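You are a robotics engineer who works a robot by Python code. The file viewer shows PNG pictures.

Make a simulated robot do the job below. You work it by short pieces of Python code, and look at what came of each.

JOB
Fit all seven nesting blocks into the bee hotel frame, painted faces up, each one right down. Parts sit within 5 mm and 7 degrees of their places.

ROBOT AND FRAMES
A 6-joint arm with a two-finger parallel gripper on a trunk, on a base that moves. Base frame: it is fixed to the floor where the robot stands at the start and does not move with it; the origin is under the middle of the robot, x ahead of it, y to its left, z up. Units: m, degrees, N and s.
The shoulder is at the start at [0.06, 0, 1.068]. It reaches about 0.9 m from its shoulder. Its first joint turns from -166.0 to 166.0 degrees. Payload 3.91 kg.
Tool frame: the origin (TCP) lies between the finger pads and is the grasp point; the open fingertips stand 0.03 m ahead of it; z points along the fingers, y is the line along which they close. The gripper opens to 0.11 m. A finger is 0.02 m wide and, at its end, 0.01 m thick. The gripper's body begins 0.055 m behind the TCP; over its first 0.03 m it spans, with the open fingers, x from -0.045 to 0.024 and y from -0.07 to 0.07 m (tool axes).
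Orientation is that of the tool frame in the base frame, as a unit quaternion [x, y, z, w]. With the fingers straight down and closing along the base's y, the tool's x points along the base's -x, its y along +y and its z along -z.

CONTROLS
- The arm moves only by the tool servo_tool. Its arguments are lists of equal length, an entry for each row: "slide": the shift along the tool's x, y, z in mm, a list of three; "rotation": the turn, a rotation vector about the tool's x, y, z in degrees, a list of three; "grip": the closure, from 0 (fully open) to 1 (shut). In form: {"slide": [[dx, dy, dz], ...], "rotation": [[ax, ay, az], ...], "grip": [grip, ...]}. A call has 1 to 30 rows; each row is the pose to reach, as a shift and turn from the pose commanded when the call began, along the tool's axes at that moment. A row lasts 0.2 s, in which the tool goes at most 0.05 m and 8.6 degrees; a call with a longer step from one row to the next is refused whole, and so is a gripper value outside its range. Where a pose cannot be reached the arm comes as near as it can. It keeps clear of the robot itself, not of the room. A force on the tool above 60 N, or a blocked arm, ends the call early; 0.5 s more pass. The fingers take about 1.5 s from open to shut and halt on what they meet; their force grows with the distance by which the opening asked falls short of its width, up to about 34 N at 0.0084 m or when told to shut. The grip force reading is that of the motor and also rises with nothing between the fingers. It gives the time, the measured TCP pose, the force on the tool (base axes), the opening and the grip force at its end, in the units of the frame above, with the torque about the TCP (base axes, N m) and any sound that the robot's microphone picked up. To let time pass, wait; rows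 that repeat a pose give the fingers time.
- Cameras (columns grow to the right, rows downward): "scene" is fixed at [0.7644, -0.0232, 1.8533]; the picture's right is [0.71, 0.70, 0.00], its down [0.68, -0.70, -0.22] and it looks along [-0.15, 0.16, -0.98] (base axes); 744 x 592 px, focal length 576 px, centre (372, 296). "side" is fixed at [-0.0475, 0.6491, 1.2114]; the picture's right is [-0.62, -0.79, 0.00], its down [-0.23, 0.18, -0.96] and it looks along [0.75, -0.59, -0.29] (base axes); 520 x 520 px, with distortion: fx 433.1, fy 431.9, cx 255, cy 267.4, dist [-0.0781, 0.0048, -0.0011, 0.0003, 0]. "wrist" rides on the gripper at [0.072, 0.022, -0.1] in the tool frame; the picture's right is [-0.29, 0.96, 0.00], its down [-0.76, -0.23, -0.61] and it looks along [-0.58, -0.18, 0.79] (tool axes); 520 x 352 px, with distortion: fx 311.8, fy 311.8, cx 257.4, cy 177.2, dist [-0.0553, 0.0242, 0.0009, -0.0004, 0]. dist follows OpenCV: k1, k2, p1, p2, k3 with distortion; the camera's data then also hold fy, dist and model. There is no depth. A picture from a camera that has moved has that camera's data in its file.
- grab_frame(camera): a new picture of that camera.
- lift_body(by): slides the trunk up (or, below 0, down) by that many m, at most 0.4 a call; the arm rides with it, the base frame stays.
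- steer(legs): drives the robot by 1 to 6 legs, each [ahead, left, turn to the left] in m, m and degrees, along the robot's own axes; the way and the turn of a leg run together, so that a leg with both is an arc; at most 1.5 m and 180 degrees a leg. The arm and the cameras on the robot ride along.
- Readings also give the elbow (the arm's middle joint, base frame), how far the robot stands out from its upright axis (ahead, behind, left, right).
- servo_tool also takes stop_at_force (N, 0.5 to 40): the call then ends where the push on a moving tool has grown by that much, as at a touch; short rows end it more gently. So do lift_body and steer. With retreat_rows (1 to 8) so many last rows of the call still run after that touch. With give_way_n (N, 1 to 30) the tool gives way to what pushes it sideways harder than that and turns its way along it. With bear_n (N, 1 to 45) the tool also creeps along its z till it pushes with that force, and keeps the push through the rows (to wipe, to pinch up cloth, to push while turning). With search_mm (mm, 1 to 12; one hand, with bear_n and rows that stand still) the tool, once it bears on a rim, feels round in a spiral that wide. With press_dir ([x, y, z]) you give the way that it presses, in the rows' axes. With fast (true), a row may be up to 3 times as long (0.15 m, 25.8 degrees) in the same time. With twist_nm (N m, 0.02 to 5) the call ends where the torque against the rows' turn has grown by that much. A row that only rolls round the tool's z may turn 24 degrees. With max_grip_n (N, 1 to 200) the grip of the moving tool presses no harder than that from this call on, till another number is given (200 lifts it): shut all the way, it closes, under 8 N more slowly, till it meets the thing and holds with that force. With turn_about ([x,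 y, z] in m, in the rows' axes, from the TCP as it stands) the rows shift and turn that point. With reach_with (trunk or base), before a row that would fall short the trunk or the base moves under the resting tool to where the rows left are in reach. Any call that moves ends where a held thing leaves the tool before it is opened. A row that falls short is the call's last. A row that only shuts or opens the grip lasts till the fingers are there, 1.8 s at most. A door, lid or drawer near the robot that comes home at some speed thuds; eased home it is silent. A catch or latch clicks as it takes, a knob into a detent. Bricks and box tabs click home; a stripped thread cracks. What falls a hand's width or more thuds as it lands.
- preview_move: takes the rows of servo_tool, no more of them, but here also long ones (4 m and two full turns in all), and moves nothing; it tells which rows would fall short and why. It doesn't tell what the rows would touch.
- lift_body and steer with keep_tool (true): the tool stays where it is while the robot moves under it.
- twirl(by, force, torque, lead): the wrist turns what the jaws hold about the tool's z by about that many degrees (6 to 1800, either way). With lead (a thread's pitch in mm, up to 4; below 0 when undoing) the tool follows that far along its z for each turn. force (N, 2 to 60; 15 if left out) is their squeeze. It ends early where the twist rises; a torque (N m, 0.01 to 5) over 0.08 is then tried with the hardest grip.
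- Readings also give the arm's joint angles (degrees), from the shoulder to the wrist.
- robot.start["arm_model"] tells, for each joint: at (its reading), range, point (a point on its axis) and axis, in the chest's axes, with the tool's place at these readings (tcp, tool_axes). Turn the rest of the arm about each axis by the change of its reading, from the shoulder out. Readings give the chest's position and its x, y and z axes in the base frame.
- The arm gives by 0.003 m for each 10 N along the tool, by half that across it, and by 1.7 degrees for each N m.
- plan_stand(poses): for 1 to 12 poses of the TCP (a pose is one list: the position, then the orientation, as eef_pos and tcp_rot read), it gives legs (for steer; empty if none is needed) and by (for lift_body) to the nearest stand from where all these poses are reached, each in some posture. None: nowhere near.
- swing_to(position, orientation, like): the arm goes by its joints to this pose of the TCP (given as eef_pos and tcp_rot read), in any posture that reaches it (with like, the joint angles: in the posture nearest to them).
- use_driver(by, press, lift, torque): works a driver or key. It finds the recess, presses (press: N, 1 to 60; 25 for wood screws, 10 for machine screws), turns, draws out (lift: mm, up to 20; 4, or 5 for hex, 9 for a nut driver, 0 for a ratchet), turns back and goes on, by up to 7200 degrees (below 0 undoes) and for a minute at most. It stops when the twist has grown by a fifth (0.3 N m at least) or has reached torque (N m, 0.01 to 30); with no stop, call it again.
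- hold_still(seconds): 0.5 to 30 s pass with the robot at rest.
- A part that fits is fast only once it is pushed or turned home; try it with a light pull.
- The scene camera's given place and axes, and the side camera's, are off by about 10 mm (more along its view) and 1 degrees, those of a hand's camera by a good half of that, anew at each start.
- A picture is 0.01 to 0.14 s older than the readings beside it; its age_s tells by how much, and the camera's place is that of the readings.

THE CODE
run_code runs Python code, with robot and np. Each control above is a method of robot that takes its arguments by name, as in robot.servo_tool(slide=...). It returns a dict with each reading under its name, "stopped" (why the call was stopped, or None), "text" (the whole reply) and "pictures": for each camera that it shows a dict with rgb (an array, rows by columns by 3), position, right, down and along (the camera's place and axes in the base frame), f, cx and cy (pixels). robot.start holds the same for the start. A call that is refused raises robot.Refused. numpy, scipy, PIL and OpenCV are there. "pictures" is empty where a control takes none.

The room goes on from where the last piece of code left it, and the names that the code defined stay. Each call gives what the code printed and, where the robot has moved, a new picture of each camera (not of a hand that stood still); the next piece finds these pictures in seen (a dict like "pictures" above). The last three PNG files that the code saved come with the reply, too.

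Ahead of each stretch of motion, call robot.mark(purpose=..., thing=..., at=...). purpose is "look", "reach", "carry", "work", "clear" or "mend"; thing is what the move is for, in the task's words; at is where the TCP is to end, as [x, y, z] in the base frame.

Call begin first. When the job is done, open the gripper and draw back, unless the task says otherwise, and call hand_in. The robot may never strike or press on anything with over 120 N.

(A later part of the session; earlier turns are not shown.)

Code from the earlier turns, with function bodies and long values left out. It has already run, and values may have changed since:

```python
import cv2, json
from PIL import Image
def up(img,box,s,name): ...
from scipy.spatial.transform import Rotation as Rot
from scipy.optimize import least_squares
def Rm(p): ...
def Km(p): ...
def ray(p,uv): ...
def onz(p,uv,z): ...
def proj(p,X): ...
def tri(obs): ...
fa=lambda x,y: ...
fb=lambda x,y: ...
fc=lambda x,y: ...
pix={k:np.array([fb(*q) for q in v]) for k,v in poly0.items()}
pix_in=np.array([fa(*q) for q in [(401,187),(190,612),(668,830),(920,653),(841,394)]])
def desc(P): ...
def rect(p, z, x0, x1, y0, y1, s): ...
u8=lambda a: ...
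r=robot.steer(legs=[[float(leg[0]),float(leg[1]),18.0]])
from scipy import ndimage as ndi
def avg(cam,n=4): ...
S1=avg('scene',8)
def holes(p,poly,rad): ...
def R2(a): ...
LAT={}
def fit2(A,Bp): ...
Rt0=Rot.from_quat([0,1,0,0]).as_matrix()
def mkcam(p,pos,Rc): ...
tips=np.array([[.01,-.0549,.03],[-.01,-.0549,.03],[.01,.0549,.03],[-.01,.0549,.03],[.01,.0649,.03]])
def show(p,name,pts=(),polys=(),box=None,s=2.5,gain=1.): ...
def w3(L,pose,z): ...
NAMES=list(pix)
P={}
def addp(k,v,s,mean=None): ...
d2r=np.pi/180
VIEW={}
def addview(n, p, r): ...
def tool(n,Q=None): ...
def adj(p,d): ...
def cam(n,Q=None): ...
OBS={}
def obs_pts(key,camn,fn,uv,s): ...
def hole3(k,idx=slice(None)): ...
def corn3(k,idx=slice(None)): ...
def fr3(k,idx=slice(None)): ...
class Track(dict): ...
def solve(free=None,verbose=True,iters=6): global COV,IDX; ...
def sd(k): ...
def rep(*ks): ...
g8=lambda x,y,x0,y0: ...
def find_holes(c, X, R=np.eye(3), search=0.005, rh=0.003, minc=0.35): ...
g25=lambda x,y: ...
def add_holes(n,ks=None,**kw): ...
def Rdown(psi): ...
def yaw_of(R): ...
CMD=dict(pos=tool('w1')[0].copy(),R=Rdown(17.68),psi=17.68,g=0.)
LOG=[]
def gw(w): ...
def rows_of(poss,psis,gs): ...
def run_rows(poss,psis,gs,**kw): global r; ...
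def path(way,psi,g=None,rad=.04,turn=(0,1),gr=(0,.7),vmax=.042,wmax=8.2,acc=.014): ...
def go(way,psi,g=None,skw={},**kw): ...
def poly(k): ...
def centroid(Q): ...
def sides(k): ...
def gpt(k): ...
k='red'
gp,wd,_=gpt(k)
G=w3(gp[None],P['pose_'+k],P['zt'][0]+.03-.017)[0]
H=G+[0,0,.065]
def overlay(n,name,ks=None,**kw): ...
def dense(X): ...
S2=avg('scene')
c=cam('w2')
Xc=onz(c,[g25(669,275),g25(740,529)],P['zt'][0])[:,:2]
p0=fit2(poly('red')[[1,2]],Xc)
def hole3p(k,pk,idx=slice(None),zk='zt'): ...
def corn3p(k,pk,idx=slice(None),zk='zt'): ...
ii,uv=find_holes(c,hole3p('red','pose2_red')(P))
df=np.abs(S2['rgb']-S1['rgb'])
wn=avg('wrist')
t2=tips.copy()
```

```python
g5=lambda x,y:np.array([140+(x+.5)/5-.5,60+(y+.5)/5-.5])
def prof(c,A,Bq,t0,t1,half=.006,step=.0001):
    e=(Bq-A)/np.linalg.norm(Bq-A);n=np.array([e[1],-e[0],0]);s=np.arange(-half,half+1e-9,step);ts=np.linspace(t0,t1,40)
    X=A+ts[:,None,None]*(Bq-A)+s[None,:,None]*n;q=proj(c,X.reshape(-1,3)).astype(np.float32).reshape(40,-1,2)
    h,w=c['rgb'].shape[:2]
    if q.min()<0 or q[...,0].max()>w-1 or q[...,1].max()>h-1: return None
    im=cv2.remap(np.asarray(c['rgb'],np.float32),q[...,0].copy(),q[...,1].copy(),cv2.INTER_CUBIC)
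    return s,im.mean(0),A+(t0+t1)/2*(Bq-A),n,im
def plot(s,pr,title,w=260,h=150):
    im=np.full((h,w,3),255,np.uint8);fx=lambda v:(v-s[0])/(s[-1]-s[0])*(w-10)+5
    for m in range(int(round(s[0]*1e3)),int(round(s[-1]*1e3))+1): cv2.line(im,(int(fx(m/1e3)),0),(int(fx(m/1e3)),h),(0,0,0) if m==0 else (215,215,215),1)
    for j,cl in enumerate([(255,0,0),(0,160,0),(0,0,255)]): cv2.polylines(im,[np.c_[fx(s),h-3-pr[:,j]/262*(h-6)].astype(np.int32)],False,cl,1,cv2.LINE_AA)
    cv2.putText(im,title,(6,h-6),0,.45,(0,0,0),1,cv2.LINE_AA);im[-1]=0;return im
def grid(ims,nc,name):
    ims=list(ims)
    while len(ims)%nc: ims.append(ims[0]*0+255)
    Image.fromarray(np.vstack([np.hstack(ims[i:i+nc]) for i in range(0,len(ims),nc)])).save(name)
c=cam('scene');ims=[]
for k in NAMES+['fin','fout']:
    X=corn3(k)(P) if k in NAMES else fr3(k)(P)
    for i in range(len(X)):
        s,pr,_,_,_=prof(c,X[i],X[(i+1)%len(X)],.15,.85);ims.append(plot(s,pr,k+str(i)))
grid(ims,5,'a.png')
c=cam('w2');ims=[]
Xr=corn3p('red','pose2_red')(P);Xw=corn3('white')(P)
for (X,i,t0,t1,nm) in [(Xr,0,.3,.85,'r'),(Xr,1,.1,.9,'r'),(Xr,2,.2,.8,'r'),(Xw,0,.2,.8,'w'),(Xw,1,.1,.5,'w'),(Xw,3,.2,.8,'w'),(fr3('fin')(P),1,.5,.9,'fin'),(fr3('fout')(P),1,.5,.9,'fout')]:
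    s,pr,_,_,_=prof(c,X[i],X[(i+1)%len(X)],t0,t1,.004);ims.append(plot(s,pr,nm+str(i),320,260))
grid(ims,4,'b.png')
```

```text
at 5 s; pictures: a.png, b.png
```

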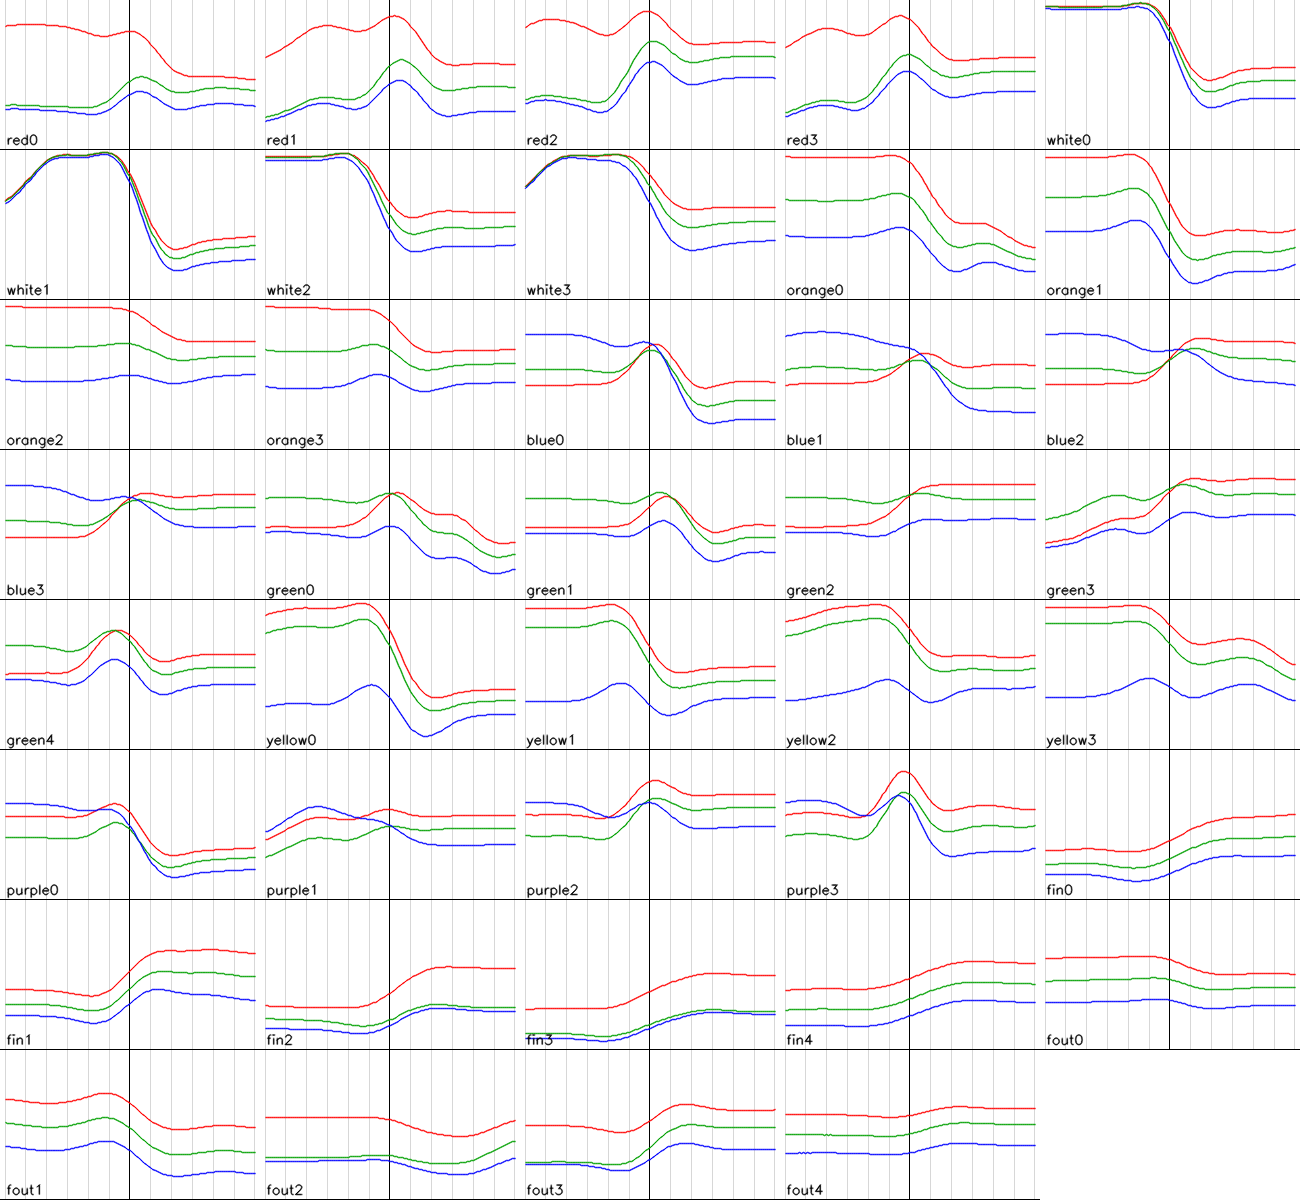

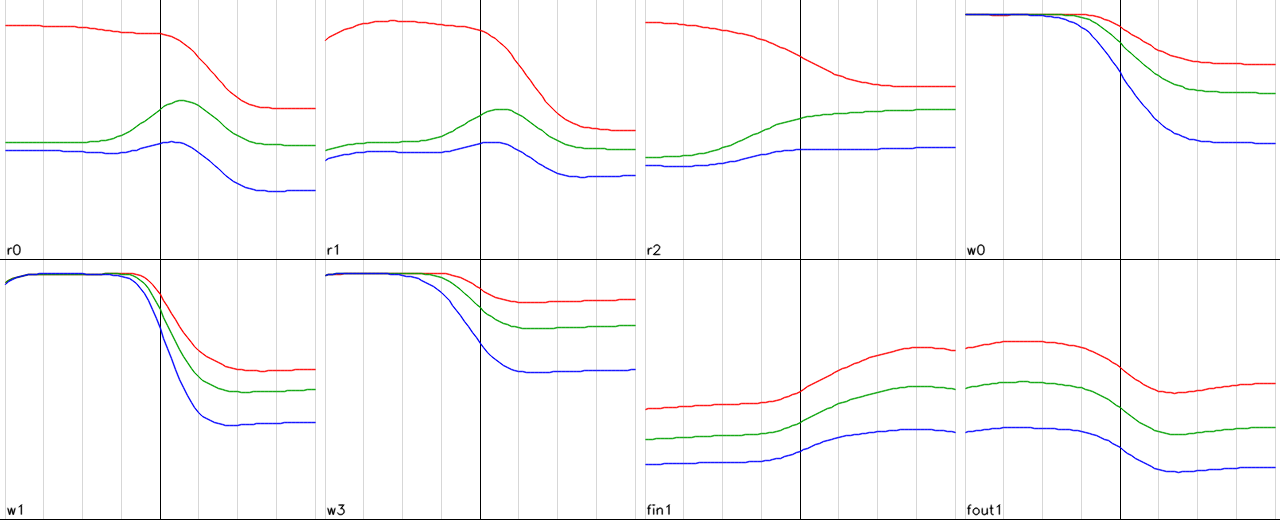

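```python
def peak(s,f,lim=.0025):
    d=ndi.gaussian_filter1d(f,4,order=1,mode='nearest');m=np.abs(s)<lim;i=np.argmax(np.where(m,d,-9))
    w=np.clip(d-.5*d[i],0,None);lab,_=ndi.label(w>0);w=w*(lab==lab[i])
    return ((w*s).sum()/w.sum() if w.sum()>0 else np.nan),d[i]*10
CH=dict(red=[-1,1.6,-.55],blue=[.2,.8,-1],green=[1,-1.6,.55],purple=[-.5,1.5,-1])
def obs_edge(key,camn,fn,i,uv,sig):
    uv=np.array(uv)
    def f(Q,C):
        X=fn(Q);A,Bq=X[i],X[(i+1)%len(X)];c=C(camn);n=np.cross(A-c['position'],Bq-c['position']);n/=np.linalg.norm(n)
        return ray(c,uv)@n*c['f']/sig
    OBS[key]=f
def meas_edge(key,camn,fn,i,wv,off=0.,tr=(.15,.85),nseg=3,sig=.25,lim=.0025,img=None):
    c=cam(camn);X=fn(P);A,Bq=X[i],X[(i+1)%len(X)];ts=np.linspace(*tr,nseg+1);uv=[];ds=[]
    if img is not None: c=dict(c);c['rgb']=img
    for t0,t1 in zip(ts,ts[1:]):
        o=prof(c,A,Bq,t0,t1)
        if o is None: continue
        s,pr,m,n,_=o;d,stg=peak(s,pr@np.array(wv,float),lim)
        if np.isfinite(d) and stg>2: uv.append(proj(c,m+n*(d+off))[0]);ds.append(round((d+off)*1e3,1))
    if uv: obs_edge(key,camn,fn,i,uv,sig)
    return [float(d) for d in ds]
for k in NAMES:
    print(k,[meas_edge(f'Se_{k}{i}','scene',corn3(k),i,CH.get(k,[-1,0,0]),.0012 if k in CH else 0,sig=.2) for i in range(len(poly(k)))])
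    obs_pts('Sc_'+k,'scene',corn3(k),pix[k],1.5)
    Q_=poly(k);pp=[(i,(i+1)%len(Q_)) for i in range(len(Q_)) if abs(Q_[i,1]-Q_[(i+1)%len(Q_),1])<.003]
    OBS['par_'+k]=lambda Q,C,k=k,pp=pp:np.array([(Q['poly_'+k][2*a+1]-Q['poly_'+k][2*b+1])/.00005 for a,b in pp])
print([meas_edge(f'Se_fin{i}','scene',fr3('fin'),i,[1,.5,.3],tr=(.08,.92),nseg=5,sig=.25) for i in range(5)])
print([meas_edge(f'Se_fout{i}','scene',fr3('fout'),i,wv,tr=(.08,.92),nseg=5,sig=.3) for i,wv in[(0,[-1,1,0]),(1,[-1,-1,-1]),(3,[0,1,0]),(4,[-.5,1,0])]])
obs_pts('S_fin','scene',fr3('fin'),pix_in,1.2)
print(meas_edge('w2e_fin1','w2',fr3('fin'),1,[1,1,1],tr=(.45,.92),sig=.6),meas_edge('w2e_fout1','w2',fr3('fout'),1,[-1,-1,-1],tr=(.45,.92),sig=.6))
for i,tr in[(0,(.3,.85)),(1,(.1,.9)),(2,(.2,.8))]:print(meas_edge(f'w2e_red{i}','w2',corn3p('red','pose2_red'),i,CH['red'],.0012,tr=tr,sig=.4))
for i,tr in[(0,(.2,.8)),(1,(.1,.5)),(3,(.2,.8)),(2,(.5,.85))]:print(meas_edge(f'w2e_white{i}','w2',corn3('white'),i,[-1,0,0],tr=tr,sig=.4))
obs_pts('tips2','tool',lambda Q:t2[[0,1,2]],[g5(238,366),g5(320,527),g5(917,178)],.6)
solve(verbose=False);rep('zt','zr','fin','fout','wrist')
for k in NAMES: print(k,*desc(poly(k)),round(gpt(k)[1]*1e3,2))
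print(*desc(fr3('fin')(P)));print(*desc(fr3('fout')(P)))
```

```text
red [[1.1, 1.2, 1.3], [1.0, 0.9, 0.9], [-0.2, 0.1, 0.5], [0.3, 0.4, 0.3]]
white [[0.2, 0.3, 0.5], [0.5, 0.5, 0.7], [-0.5, -0.6, -0.4], [0.0, 0.3, 0.4]]
orange [[1.1, 0.9, 0.8], [-0.1, -0.1, -0.4], [1.4, 1.1, 1.0], [0.3, 0.4, 0.5]]
blue [[1.2, 1.1, 1.0], [1.5, 1.7, 1.9], [1.4, 1.4, 1.5], [0.4, 0.9, 1.2]]
green [[1.1, 1.2, 1.3], [2.0, 1.9, 1.7], [0.6, 0.9, 0.8], [1.0, 1.2, 1.0], [0.4, 0.1, -0.1]]
yellow [[0.3, 0.4, 0.7], [-0.0, -0.2, -0.5], [-0.2, 0.1, 0.2], [-0.0, -0.0, 0.0]]
purple [[0.5, 0.7, 0.7], [0.5, 0.7, 0.8], [0.8, 0.4, 0.1], [0.4, 0.3, 0.3]]
[[0.3, 0.3, 0.5, 0.6, 1.0], [-0.5, -0.3, -0.2, 0.2, 0.5], [0.8, 0.7, 0.2, 0.3, 0.1], [-0.3, 0.1, -0.0, 0.4, -0.2], [0.7, 1.0, 0.9, -0.2, -1.4]]
[[0.9, 0.9, 0.7, 0.9, 1.1], [0.3, 0.6, 0.5, 0.4, -0.1], [0.2, 0.2, 0.1, 0.1, 0.1], [1.3, 0.6, 0.7, 0.6, 0.6]]
[2.0, 0.8, 0.4] [0.1, 0.1, -0.2]
[1.1, 1.0, 1.1]
[1.3, 1.3, 1.3]
[0.6, 0.4, 0.5]
[0.1, 0.6, 0.7]
[0.7, 0.3, 0.2]
[-0.2, -0.0, 0.1]
[-0.6, -0.4, -0.5]
zt [0.8805] +- [0.0006]
zr [0.8673] +- [0.0011]
fin [0.5355 0.412  0.5807 0.2676 0.73   0.3144 0.7475 0.4079 0.6757 0.456 ] +- [0.0011 0.0012 0.0008 0.0009 0.0009 0.001  0.001  0.0012 0.0013 0.0012]
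fout [0.5159 0.4221 0.5707 0.248  0.7418 0.3032 0.7639 0.4155 0.6785 0.4732] +- [0.0011 0.0012 0.0008 0.0008 0.0012 0.0009 0.0013 0.0013 0.0012 0.0013]
wrist [-0.0033  0.0035  0.0014 -0.0111 -0.0164 -0.0016] +- [0.0003 0.0003 0.0003 0.0016 0.0017 0.0015]
red L [42.5 88.4 47.6 66.9] ang [ 90.2  89.8  63.3 116.7] dir [ -90.2    0.   116.7 -180. ] A 3300 42.51
white L [53.3 78.2 46.8 90.2] ang [ 51.7 128.3  63.2 116.8] dir [ 128.3 -180.   -63.2    0. ] A 3521 41.81
orange L [ 75.   62.7 111.7  50.3] ang [ 89.1 126.6  53.4  90.9] dir [   0.    53.4 -180.   -90.9] A 4697 50.3
blue L [45.  59.4 65.2 55.9] ang [ 90.1 109.8  70.2  89.9] dir [   0.    70.2 -180.   -89.9] A 3077 55.85
green L [57.1 53.5 36.7 30.4 63.7] ang [ 78.  102.  118.3 112.4 129.2] dir [ -78.     0.    61.7  129.2 -180. ] A 3789 55.86
yellow L [56.1 50.8 58.4 82.4] ang [ 78. 102. 110.  70.] dir [ 102.  180. -110.   -0.] A 3657 54.9
purple L [79.6 57.8 69.3 63.4] ang [ 53.3 118.4  61.6 126.7] dir [  -0.    61.6  180.  -126.7] A 3786 50.85
L [151.3 156.5  95.1  86.4 147. ] ang [ 90.   90.  118.  113.2 128.8] dir [ -72.6   17.4   79.4  146.2 -162.6] A 26725
L [182.5 179.8 114.5 103.1 170.4] ang [ 90.   89.6 119.  112.9 128.5] dir [ -72.5   17.9   78.9  146.  -162.5] A 37273
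at 5 s; pictures: none, as the robot has not moved
```

```python
k='red';gp,wd,_=gpt(k);G=w3(gp[None],P['pose2_red'],P['zt'][0]+.03-.016)[0];print(G)
robot.mark(purpose='reach',thing='red nesting block',at=G.round(4).tolist())
go([G+[0,0,.055],G],P['pose2_red'][2],rad=[(.03,.025)])
addview('w3',avg('wrist'),r);c=cam('w3')
ii,uv=find_holes(c,hole3p('red','pose2_red')(P));dv=onz(c,uv,P['zt'][0])-hole3p('red','pose2_red',ii)(P);print(ii,dv.mean(0))
if len(ii)>=8 and np.abs(dv.mean(0)).max()<.002 and not r['stopped']:
    obs_pts('w3h_red','w3',hole3p('red','pose2_red',ii),uv,.2);add_holes('w3',['white','orange','green']);solve(verbose='w3');rep('v_w3','zt','wrist')
    run_rows([CMD['pos']],[CMD['psi']],[1.])
    addview('w4',avg('wrist'),r)
```

```text
[0.71935896 0.1779259  0.89453327]
t 6.6 stopped None eef [0.7167, 0.1783, 0.8946] err mm [-2.7  0.4  0.1] deg [-0.23 -0.03  0.09] F [0.1, 0.0, 0.3] T [-0.02, -0.01, 0.02] w 0.0646 0.0 []
[0, 1, 2, 3, 4, 5, 6, 7, 8, 9, 10, 11, 12, 13] [-0.00133617  0.00072329  0.        ]
{'Se_yellow3': 0.2, 'w3h_red': 0.9}
v_w3 [ 0.0005 -0.0003  0.0004  0.      0.0007  0.001 ] +- [0.0004 0.0003 0.0003 0.0016 0.0016 0.0014]
zt [0.8801] +- [0.0005]
wrist [-0.0035  0.0037  0.0014 -0.0121 -0.0174 -0.0007] +- [0.0003 0.0002 0.0003 0.0015 0.0016 0.0014]
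t 7.8 stopped None eef [0.7168, 0.1776, 0.894] err mm [-2.6 -0.3 -0.5] deg [-0.34 -0.05 -0.02] F [-0.4, -0.5, 0.3] T [0.02, -0.02, 0.04] w 0.0414 34.2 []
at 8 s; pictures: scene, wrist, side
```

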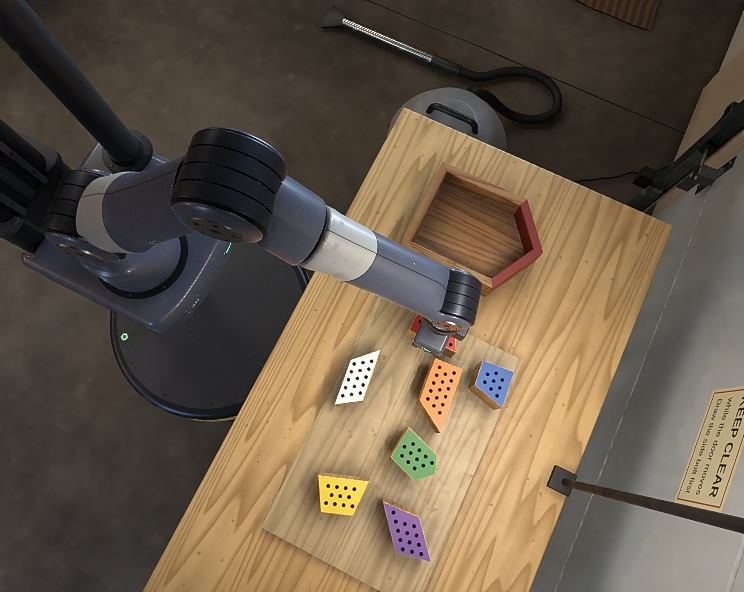

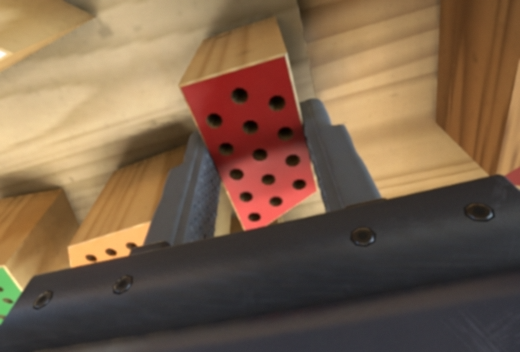

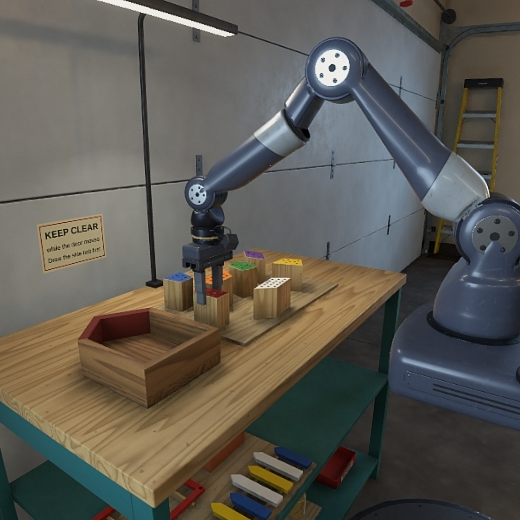

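```python
RB=np.diag([-1.,1,-1])  # block axes in the tool frame
def inhand_pts(L,h,dz=0.):
    return np.c_[L,np.full(len(L),-dz)]@(cv2.Rodrigues(h[3:])[0]@RB).T+h[:3]
def inhand(k,n,h0):
    c=dict(cam('tool'));c['rgb']=VIEW[n]['p']['rgb'];h=np.array(h0,float)
    for _ in range(2):
        ii,uv=find_holes(c,inhand_pts(LAT[k]*P['pitch'],h))
        f=lambda h:np.r_[((proj(c,inhand_pts(LAT[k][ii]*P['pitch'],h))-uv)/.15).ravel(),h[3:5]/(1.*d2r)]
        s=least_squares(f,h,loss='cauchy',f_scale=1.5,x_scale=[1e-3]*3+[.01]*3);h=s.x
    print(k,n,'in hand',len(ii),(h[:3]*1e3).round(2),(h[3:]/d2r).round(2),'rms',np.sqrt(np.mean(s.fun**2)).round(2),'mid y',(inhand_pts(gpt(k)[0][None],h)[0]*1e3).round(2))
    return h
h=inhand('red','w3',[gp[0]-.002,-gp[1],.014,0,0,0]);h=inhand('red','w4',h)
addp('hb',[.075],.01)
def bot3p(k,pk,zk='zt'): return lambda Q:w3(Q['poly_'+k].reshape(-1,2),Q[pk],Q[zk][0]-Q['hb'][0])
print(meas_edge('w3b_red0','w3',bot3p('red','pose2_red'),0,[-1,0,1.3],sig=.5),meas_edge('w2b_white0','w2',bot3p('white','pose_white'),0,[-1,0,1],sig=.5))
for i,tr in[(0,(.15,.85)),(1,(.1,.9)),(2,(.2,.8)),(3,(.2,.8))]:print(meas_edge(f'w3e_red{i}','w3',corn3p('red','pose2_red'),i,CH['red'],.0012,tr=tr,sig=.5))
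solve(verbose='w3');rep('hb');print(*desc(poly('red')))
c=cam('w3');show(c,'b.png',[],[proj(c,dense(corn3p('red','pose2_red')(P))),proj(c,dense(bot3p('red','pose2_red')(P)))],box=(140,0,400,250),s=4)
def fpose():
    F=P['fin'].reshape(-1,2);d=(F[2]-F[1])+(F[4]-F[0])+R2(90)@(F[1]-F[0]);return np.r_[F[0],np.degrees(np.arctan2(d[1],d[0]))]
def tcp_for(k,h,pose,ztop,dz=.05):
    # TCP position and yaw that put the held block (its section dz under the top) at pose
    Rb=Rt0@cv2.Rodrigues(h[3:])[0]@RB;psi=pose[2]-np.degrees(np.arctan2(Rb[1,0],Rb[0,0]))
    o=Rdown(psi)@inhand_pts(np.zeros((1,2)),h,dz)[0]
    return np.r_[pose[:2],ztop-dz]-o,psi
fp=fpose();print(fp)
tgt=np.r_[fp[:2]+R2(fp[2])@(np.array([.004,-.006])-poly('red')[0]),fp[2]]
Hh,psi=tcp_for('red',h,tgt,P['zr'][0]+.075+.012);print(Hh,psi)
robot.mark(purpose='carry',thing='red nesting block',at=[round(Hh[0],3),round(Hh[1],3),.907])
zc=.993
go([np.r_[CMD['pos'][:2],zc],np.r_[Hh[:2],zc],Hh],psi,rad=[(.04,.04),(.05,.022)])
addview('w5',avg('wrist'),r);h=inhand('red','w5',h)
def ov2(n,name,extra=(),**kw):
    c=cam(n);show(c,name,[],[proj(c,dense(X)) for X in [fr3('fin')(P),fr3('fout')(P)]+list(extra)],**kw)
ov2('w5','a.png')
```

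```text
red w3 in hand 14 [-4.06 -1.21 14.91] [-0.02 -0.23  0.13] rms 1.14 mid y [-1.74 -0.35 14.92]
red w4 in hand 10 [-4.06 -1.35 13.71] [ 0.04 -0.58  0.02] rms 1.22 mid y [-1.74 -0.5  13.74]
[-0.6, -0.5, -0.6] [-0.4, -0.4, -0.3]
[-0.3, -0.3, -0.4]
[0.2, 0.3, 0.2]
[0.6, 0.4, 0.2]
[0.2, 0.1, -0.1]
{'Se_yellow3': 0.2, 'w3h_red': 0.9, 'w3b_red0': 0.2, 'w3e_red0': 0.6, 'w3e_red1': 0.5, 'w3e_red2': 0.7, 'w3e_red3': 0.6}
hb [0.0737] +- [0.0008]
L [42.7 88.7 48.  66.7] ang [ 90.1  89.9  62.9 117.1] dir [ -90.1    0.   117.1 -180. ] A 3320
[ 0.53472869  0.41235987 17.45241094]
[0.58150633 0.3989654  0.96774649] 17.47717144993687
t 10.7 stopped None eef [0.5807, 0.3999, 0.9698] err mm [-0.8  0.9  2.1] deg [-0.34 -0.05 -0.34] F [-0.3, -0.7, -1.2] T [0.02, 0.03, 0.02] w 0.0414 33.8 []
red w5 in hand 11 [-4.13 -1.33 13.68] [-0.15 -0.49 -0.02] rms 0.63 mid y [-2.01 -0.5  13.69]
at 11 s; pictures: scene, wrist, side, b.png, a.png
```

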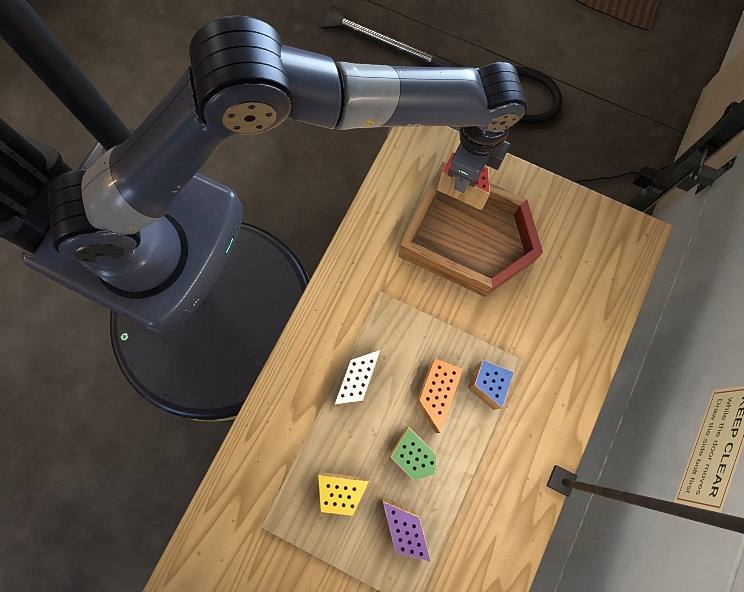

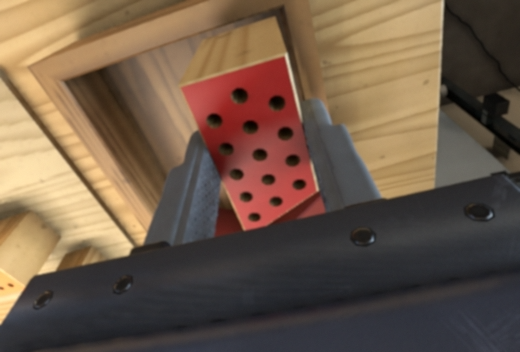

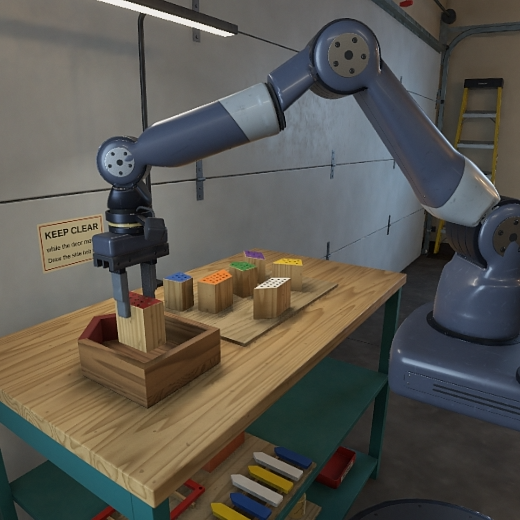

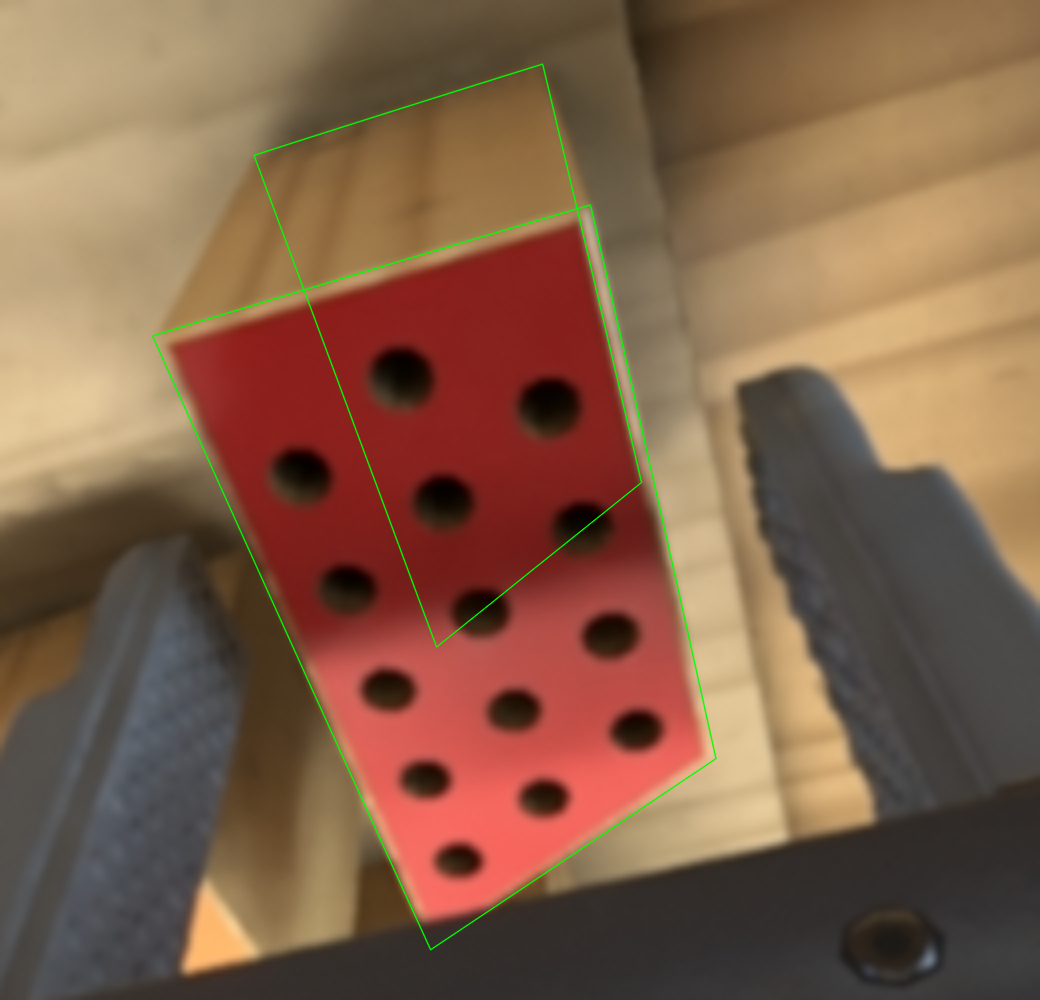

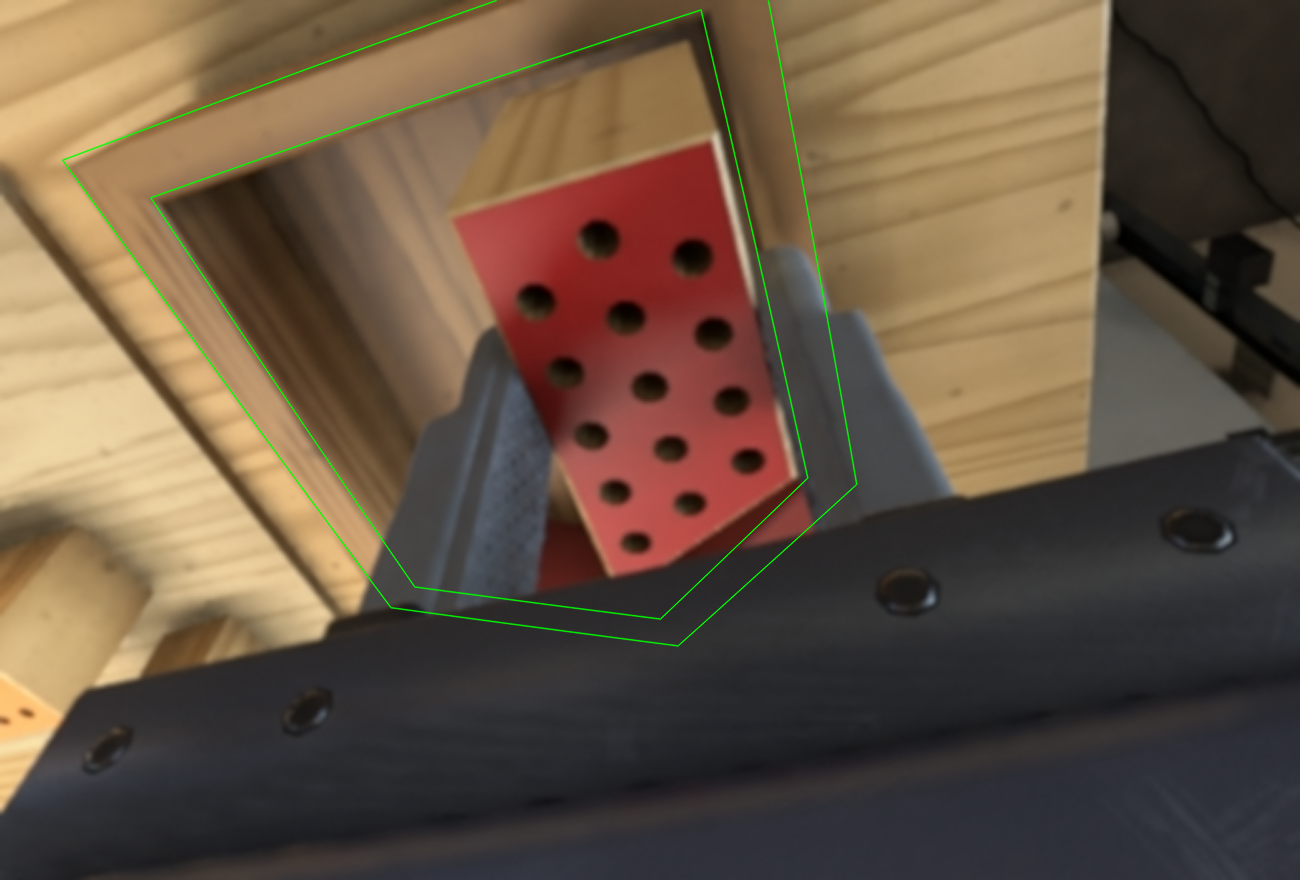

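```python
addp('dep',[.049],.01)
def floor3(Q): return w3(Q['fin'].reshape(-1,2),np.zeros(3),Q['zr'][0]-Q['dep'][0])
c=cam('w5');ims=[]
Fi=fr3('fin')(P);Fo=fr3('fout')(P);Ff=floor3(P)
for (cc,X,i,t0,t1,nm) in [(c,Fi,0,.05,.3,'i0a'),(c,Fi,0,.4,.7,'i0b'),(c,Fi,0,.8,.95,'i0c'),(c,Fi,1,.05,.3,'i1a'),(c,Fi,1,.3,.7,'i1b'),(c,Fi,4,.85,.97,'i4a'),(c,Fi,4,.7,.85,'i4b'),(c,Fo,4,.7,.9,'o4'),(c,Fo,1,.1,.8,'o1'),(c,Fo,0,.45,.95,'o0'),(c,Ff,1,.1,.6,'f1'),(cam('scene'),Ff,3,.1,.8,'Sf3'),(cam('scene'),Ff,4,.1,.8,'Sf4'),(cam('side'),Ff,2,.1,.8,'Df2')]:
    o=prof(cc,X[i],X[(i+1)%len(X)],t0,t1,.005)
    if o: ims.append(plot(o[0],o[1],nm,320,230))
grid(ims,4,'b.png')
show(c,'a.png',box=(220,0,340,110),s=9,gain=1.5);show(c,'c.png',box=(20,30,170,170),s=7,gain=1.5)
```

```text
at 11 s; pictures: b.png, a.png, c.png
```

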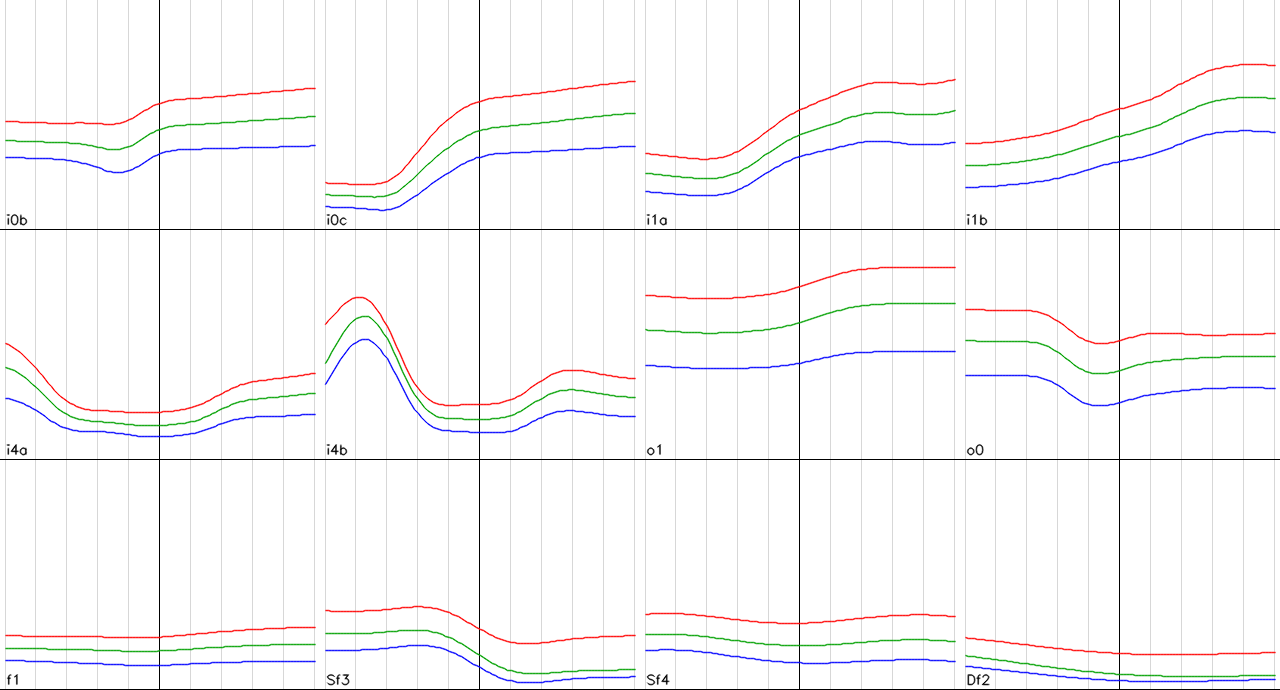

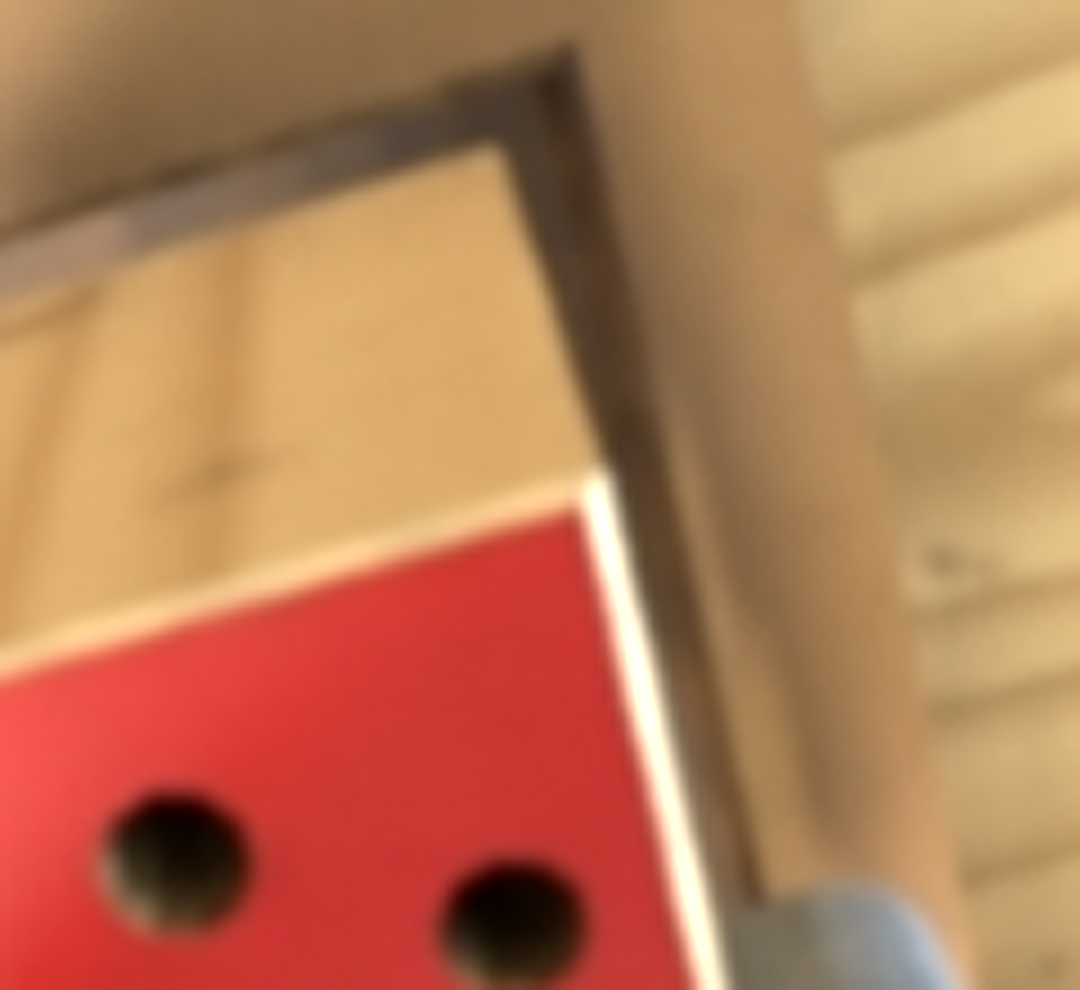

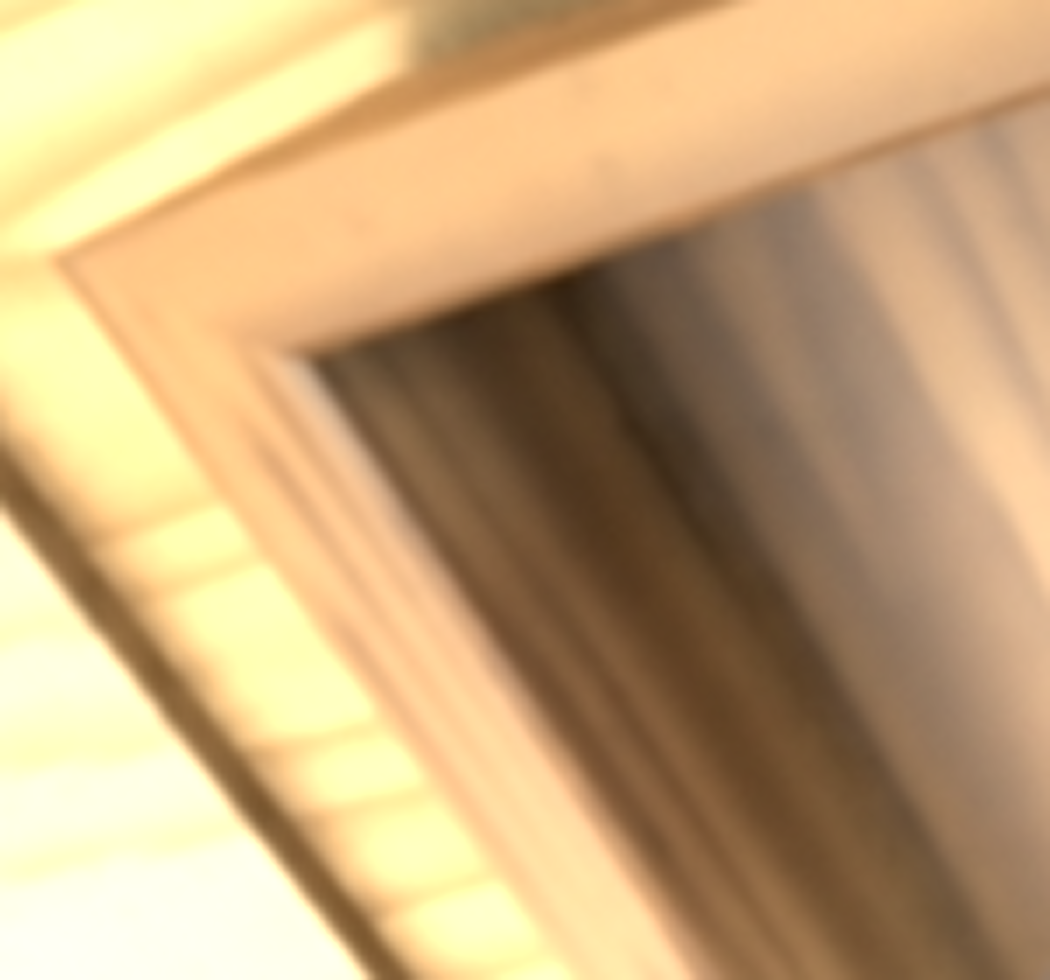

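```python
addp('wall',[.015],.002)
def fcons(Q,C):
    F=Q['fin'].reshape(-1,2);O=Q['fout'].reshape(-1,2);E=np.roll(F,-1,0)-F;E/=np.linalg.norm(E,axis=1,keepdims=True);N=np.c_[E[:,1],-E[:,0]]
    return np.r_[E[0]@E[1]/.0003,E[0]@E[4]/.0003,(((O-F)*N).sum(1)-Q['wall'])/.0002,(((np.roll(O,-1,0)-F)*N).sum(1)-Q['wall'])/.0002]
OBS['fcons']=fcons
print(meas_edge('w5e_fin0','w5',fr3('fin'),0,[1,0,0],tr=(.72,.97),sig=.4),meas_edge('w5e_fin1','w5',fr3('fin'),1,[1,1,1],tr=(.03,.3),sig=.4),meas_edge('w5e_fin4','w5',fr3('fin'),4,[1,1,1],tr=(.7,.97),sig=.4),
 meas_edge('w5e_fout4','w5',fr3('fout'),4,[0,1,1],tr=(.66,.89),sig=.5,lim=.003),meas_edge('w5e_fout1','w5',fr3('fout'),1,[0,1,1],tr=(.05,.8),nseg=5,sig=.5))
obs_pts('w5c','w5',fr3('fin',[0]),[(220+(572.5)/9-.5,42.5/9-.5)],.5)
print(meas_edge('Se_floor3','scene',floor3,3,[0,-1,0],sig=.3),meas_edge('De_floor2','side',floor3,2,[0,-1,0],sig=.5,lim=.005))
print(meas_edge('Se_fin4','scene',fr3('fin'),4,[1,.5,.3],tr=(.08,.6),nseg=3,sig=.25),meas_edge('Se_fin4b','scene',fr3('fin'),4,[1,.5,.3],tr=(.9,.97),nseg=1,sig=.25))
solve(verbose='f');rep('zr','dep','wall','v_w5','fin','wrist');print(*desc(fr3('fin')(P)));print(fpose())
def world_block(k,n,h,dz=0):
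    t,R=tool(n);return inhand_pts(poly(k),h,dz)@R.T+t
def to_f(X): fp=fpose();return (np.array(X)[...,:2]-fp[:2])@R2(fp[2])
h=inhand('red','w5',h)
print((to_f(world_block('red','w5',h))*1e3).round(1).tolist(),(to_f(world_block('red','w5',h,.075))*1e3).round(1).tolist(),world_block('red','w5',h,.075)[:,2])
print(tool('w5')[0]-CMD['pos'],Rot.from_matrix(tool('w5')[1]@CMD['R'].T).as_rotvec(degrees=True))
ov2('w5','a.png',[world_block('red','w5',h,.0012),world_block('red','w5',h,.074),floor3(P)],box=(20,0,340,240),s=4,gain=1.3)
for n in VIEW: print(n,VIEW[n]['r']['joint angles'],VIEW[n]['r']['chest position'],VIEW[n]['r']['trunk travel left (down, up)'])
```

```text
[-1.7, -1.8, -1.7] [-1.1, -1.0, -0.4] [1.7, 1.7, 1.8] [0.3, 0.6] [0.3, 0.2, 0.4, 1.0, -2.4]
[-0.3, -0.1, -0.2] [-3.2, -3.2, -2.7]
[-0.2, 0.3, 0.8] [-0.2]
{'S_fin': 0.4, 'S_fout': 0.6, 'D_fout': 0.5, 'Se_fin0': 0.3, 'Se_fin1': 0.2, 'Se_fin2': 0.4, 'Se_fin3': 0.6, 'Se_fin4': 0.9, 'Se_fout0': 0.6, 'Se_fout1': 0.5, 'Se_fout3': 0.2, 'Se_fout4': 0.4, 'w2e_fin1': 2.0, 'w2e_fout1': 0.7, 'fcons': 0.5, 'w5e_fin0': 0.6, 'w5e_fin1': 1.3, 'w5e_fin4': 0.8, 'w5e_fout4': 2.2, 'w5e_fout1': 2.3, 'Se_floor3': 0.2, 'De_floor2': 0.1, 'Se_fin4b': 0.9}
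zr [0.867] +- [0.0006]
dep [0.0501] +- [0.0008]
wall [0.0153] +- [0.0002]
v_w5 [-0.0003 -0.0005 -0.0003  0.0003  0.0007 -0.001 ] +- [0.0004 0.0004 0.0004 0.0017 0.0017 0.0016]
fin [0.5349 0.4138 0.5807 0.2687 0.73   0.3157 0.7478 0.4095 0.6757 0.4582] +- [0.0005 0.0005 0.0004 0.0004 0.0006 0.0005 0.0006 0.0007 0.0007 0.0006]
wrist [-0.0034  0.0038  0.0014 -0.0129 -0.0166 -0.0023] +- [0.0003 0.0002 0.0003 0.0014 0.0014 0.0013]
L [152.2 156.5  95.4  87.1 147.6] ang [ 90.   90.  118.3 113.2 128.5] dir [ -72.5   17.5   79.2  146.  -162.5] A 26962
[ 0.53491118  0.4138122  17.48978766]
red w5 in hand 11 [-4.2  -1.36 13.81] [-0.18 -0.46  0.08] rms 0.63 mid y [-2.08 -0.52 13.82]
[[2.2, -6.0], [1.8, -48.8], [90.5, -49.5], [69.0, -6.5]] [[2.6, -6.2], [2.2, -49.0], [91.0, -49.7], [69.4, -6.7]] [0.88008549 0.88020303 0.88074061 0.88048993]
[-0.00119762  0.0007648   0.00145415] [-0.35512645  0.01193783 -0.35559802]
w0 [34.1, 19.4, 0.0, 86.9, 0.0, 73.7, -34.1] [0.0012, -0.0004, 1.0687] [-0.508, 0.082]
w1 [34.1, 19.4, 0.0, 86.9, 0.0, 73.7, -34.1] [0.2015, -0.0978, 1.0685] [-0.508, 0.082]
w2 [-10.1, 39.2, 0.0, 83.5, -0.1, 57.2, 10.6] [0.2018, -0.0965, 1.067] [-0.508, 0.082]
w3 [-11.7, 51.7, 0.0, 73.3, -0.2, 54.9, 12.2] [0.202, -0.0963, 1.067] [-0.508, 0.082]
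w4 [-11.6, 51.7, 0.0, 73.3, -0.3, 55.1, 12.3] [0.202, -0.0963, 1.067] [-0.508, 0.082]
w5 [-38.4, 52.3, 0.0, 57.1, -0.1, 70.8, 38.9] [0.2013, -0.0965, 1.0679] [-0.508, 0.082]
at 11 s; pictures: a.png
```

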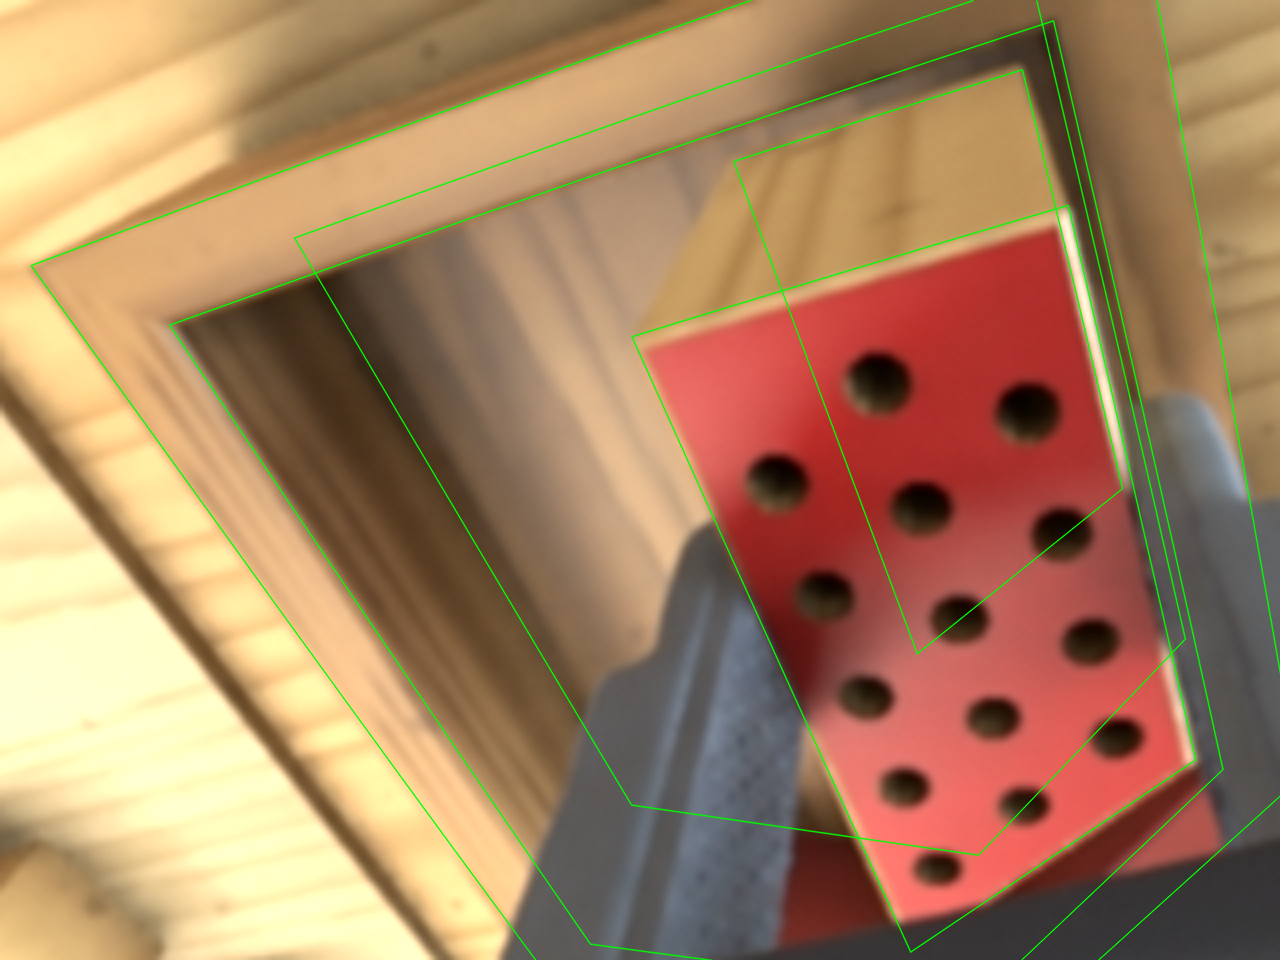

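```python
def fvec(dx,dy,dz=0): return np.r_[R2(fpose()[2])@[dx,dy],dz]/1e3
def state(k,n,h):
    T=to_f(world_block(k,n,h,.025))*1e3;Bt=world_block(k,n,h,.075);Bf=to_f(Bt)*1e3
    print(' at rim level',T.round(1).tolist(),'\n bottom',Bf.round(1).tolist(),'over floor',((Bt[:,2]-P['zr'][0]+P['dep'][0])*1e3).round(1),'yaw',fit2(poly(k),T/1e3)[2].round(2))
    print(' true-cmd',((tool(n)[0]-CMD['pos'])*1e3).round(1),Rot.from_matrix(tool(n)[1]@CMD['R'].T).as_rotvec(degrees=True).round(2))
p0=CMD['pos'].copy()
go([p0+fvec(.8,2,-20),p0+fvec(0,4.3,-57)],CMD['psi']+.45,vmax=.018,acc=.007,rad=.01)
addview('w6',avg('wrist'),r);h=inhand('red','w6',h);state('red','w6',h)
ov2('w6','a.png',[world_block('red','w6',h,.0012),world_block('red','w6',h,.074)],box=(0,0,400,240),s=3.2,gain=1.3)
```

```text
t 12.2 stopped None eef [0.5789, 0.4035, 0.9101] err mm [-1.3  0.4 -0.6] deg [-0.34 -0.05 -0.32] F [0.9, -0.4, -0.5] T [-0.01, 0.02, -0.02] w 0.0414 33.3 []
red w6 in hand 11 [-4.24 -1.34 13.86] [ 0.04 -0.44  0.09] rms 0.69 mid y [-2.12 -0.51 13.88]
 at rim level [[2.4, -1.9], [2.4, -44.7], [91.1, -44.6], [69.2, -1.8]] 
 bottom [[2.7, -2.3], [2.6, -45.1], [91.4, -45.0], [69.5, -2.2]] over floor [3.9 4.3 4.7 4.2] yaw 0.06
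 true-cmd [-1.   1.2 -0.7] [-0.43  0.05 -0.29]
at 12 s; pictures: scene, wrist, side, a.png
```

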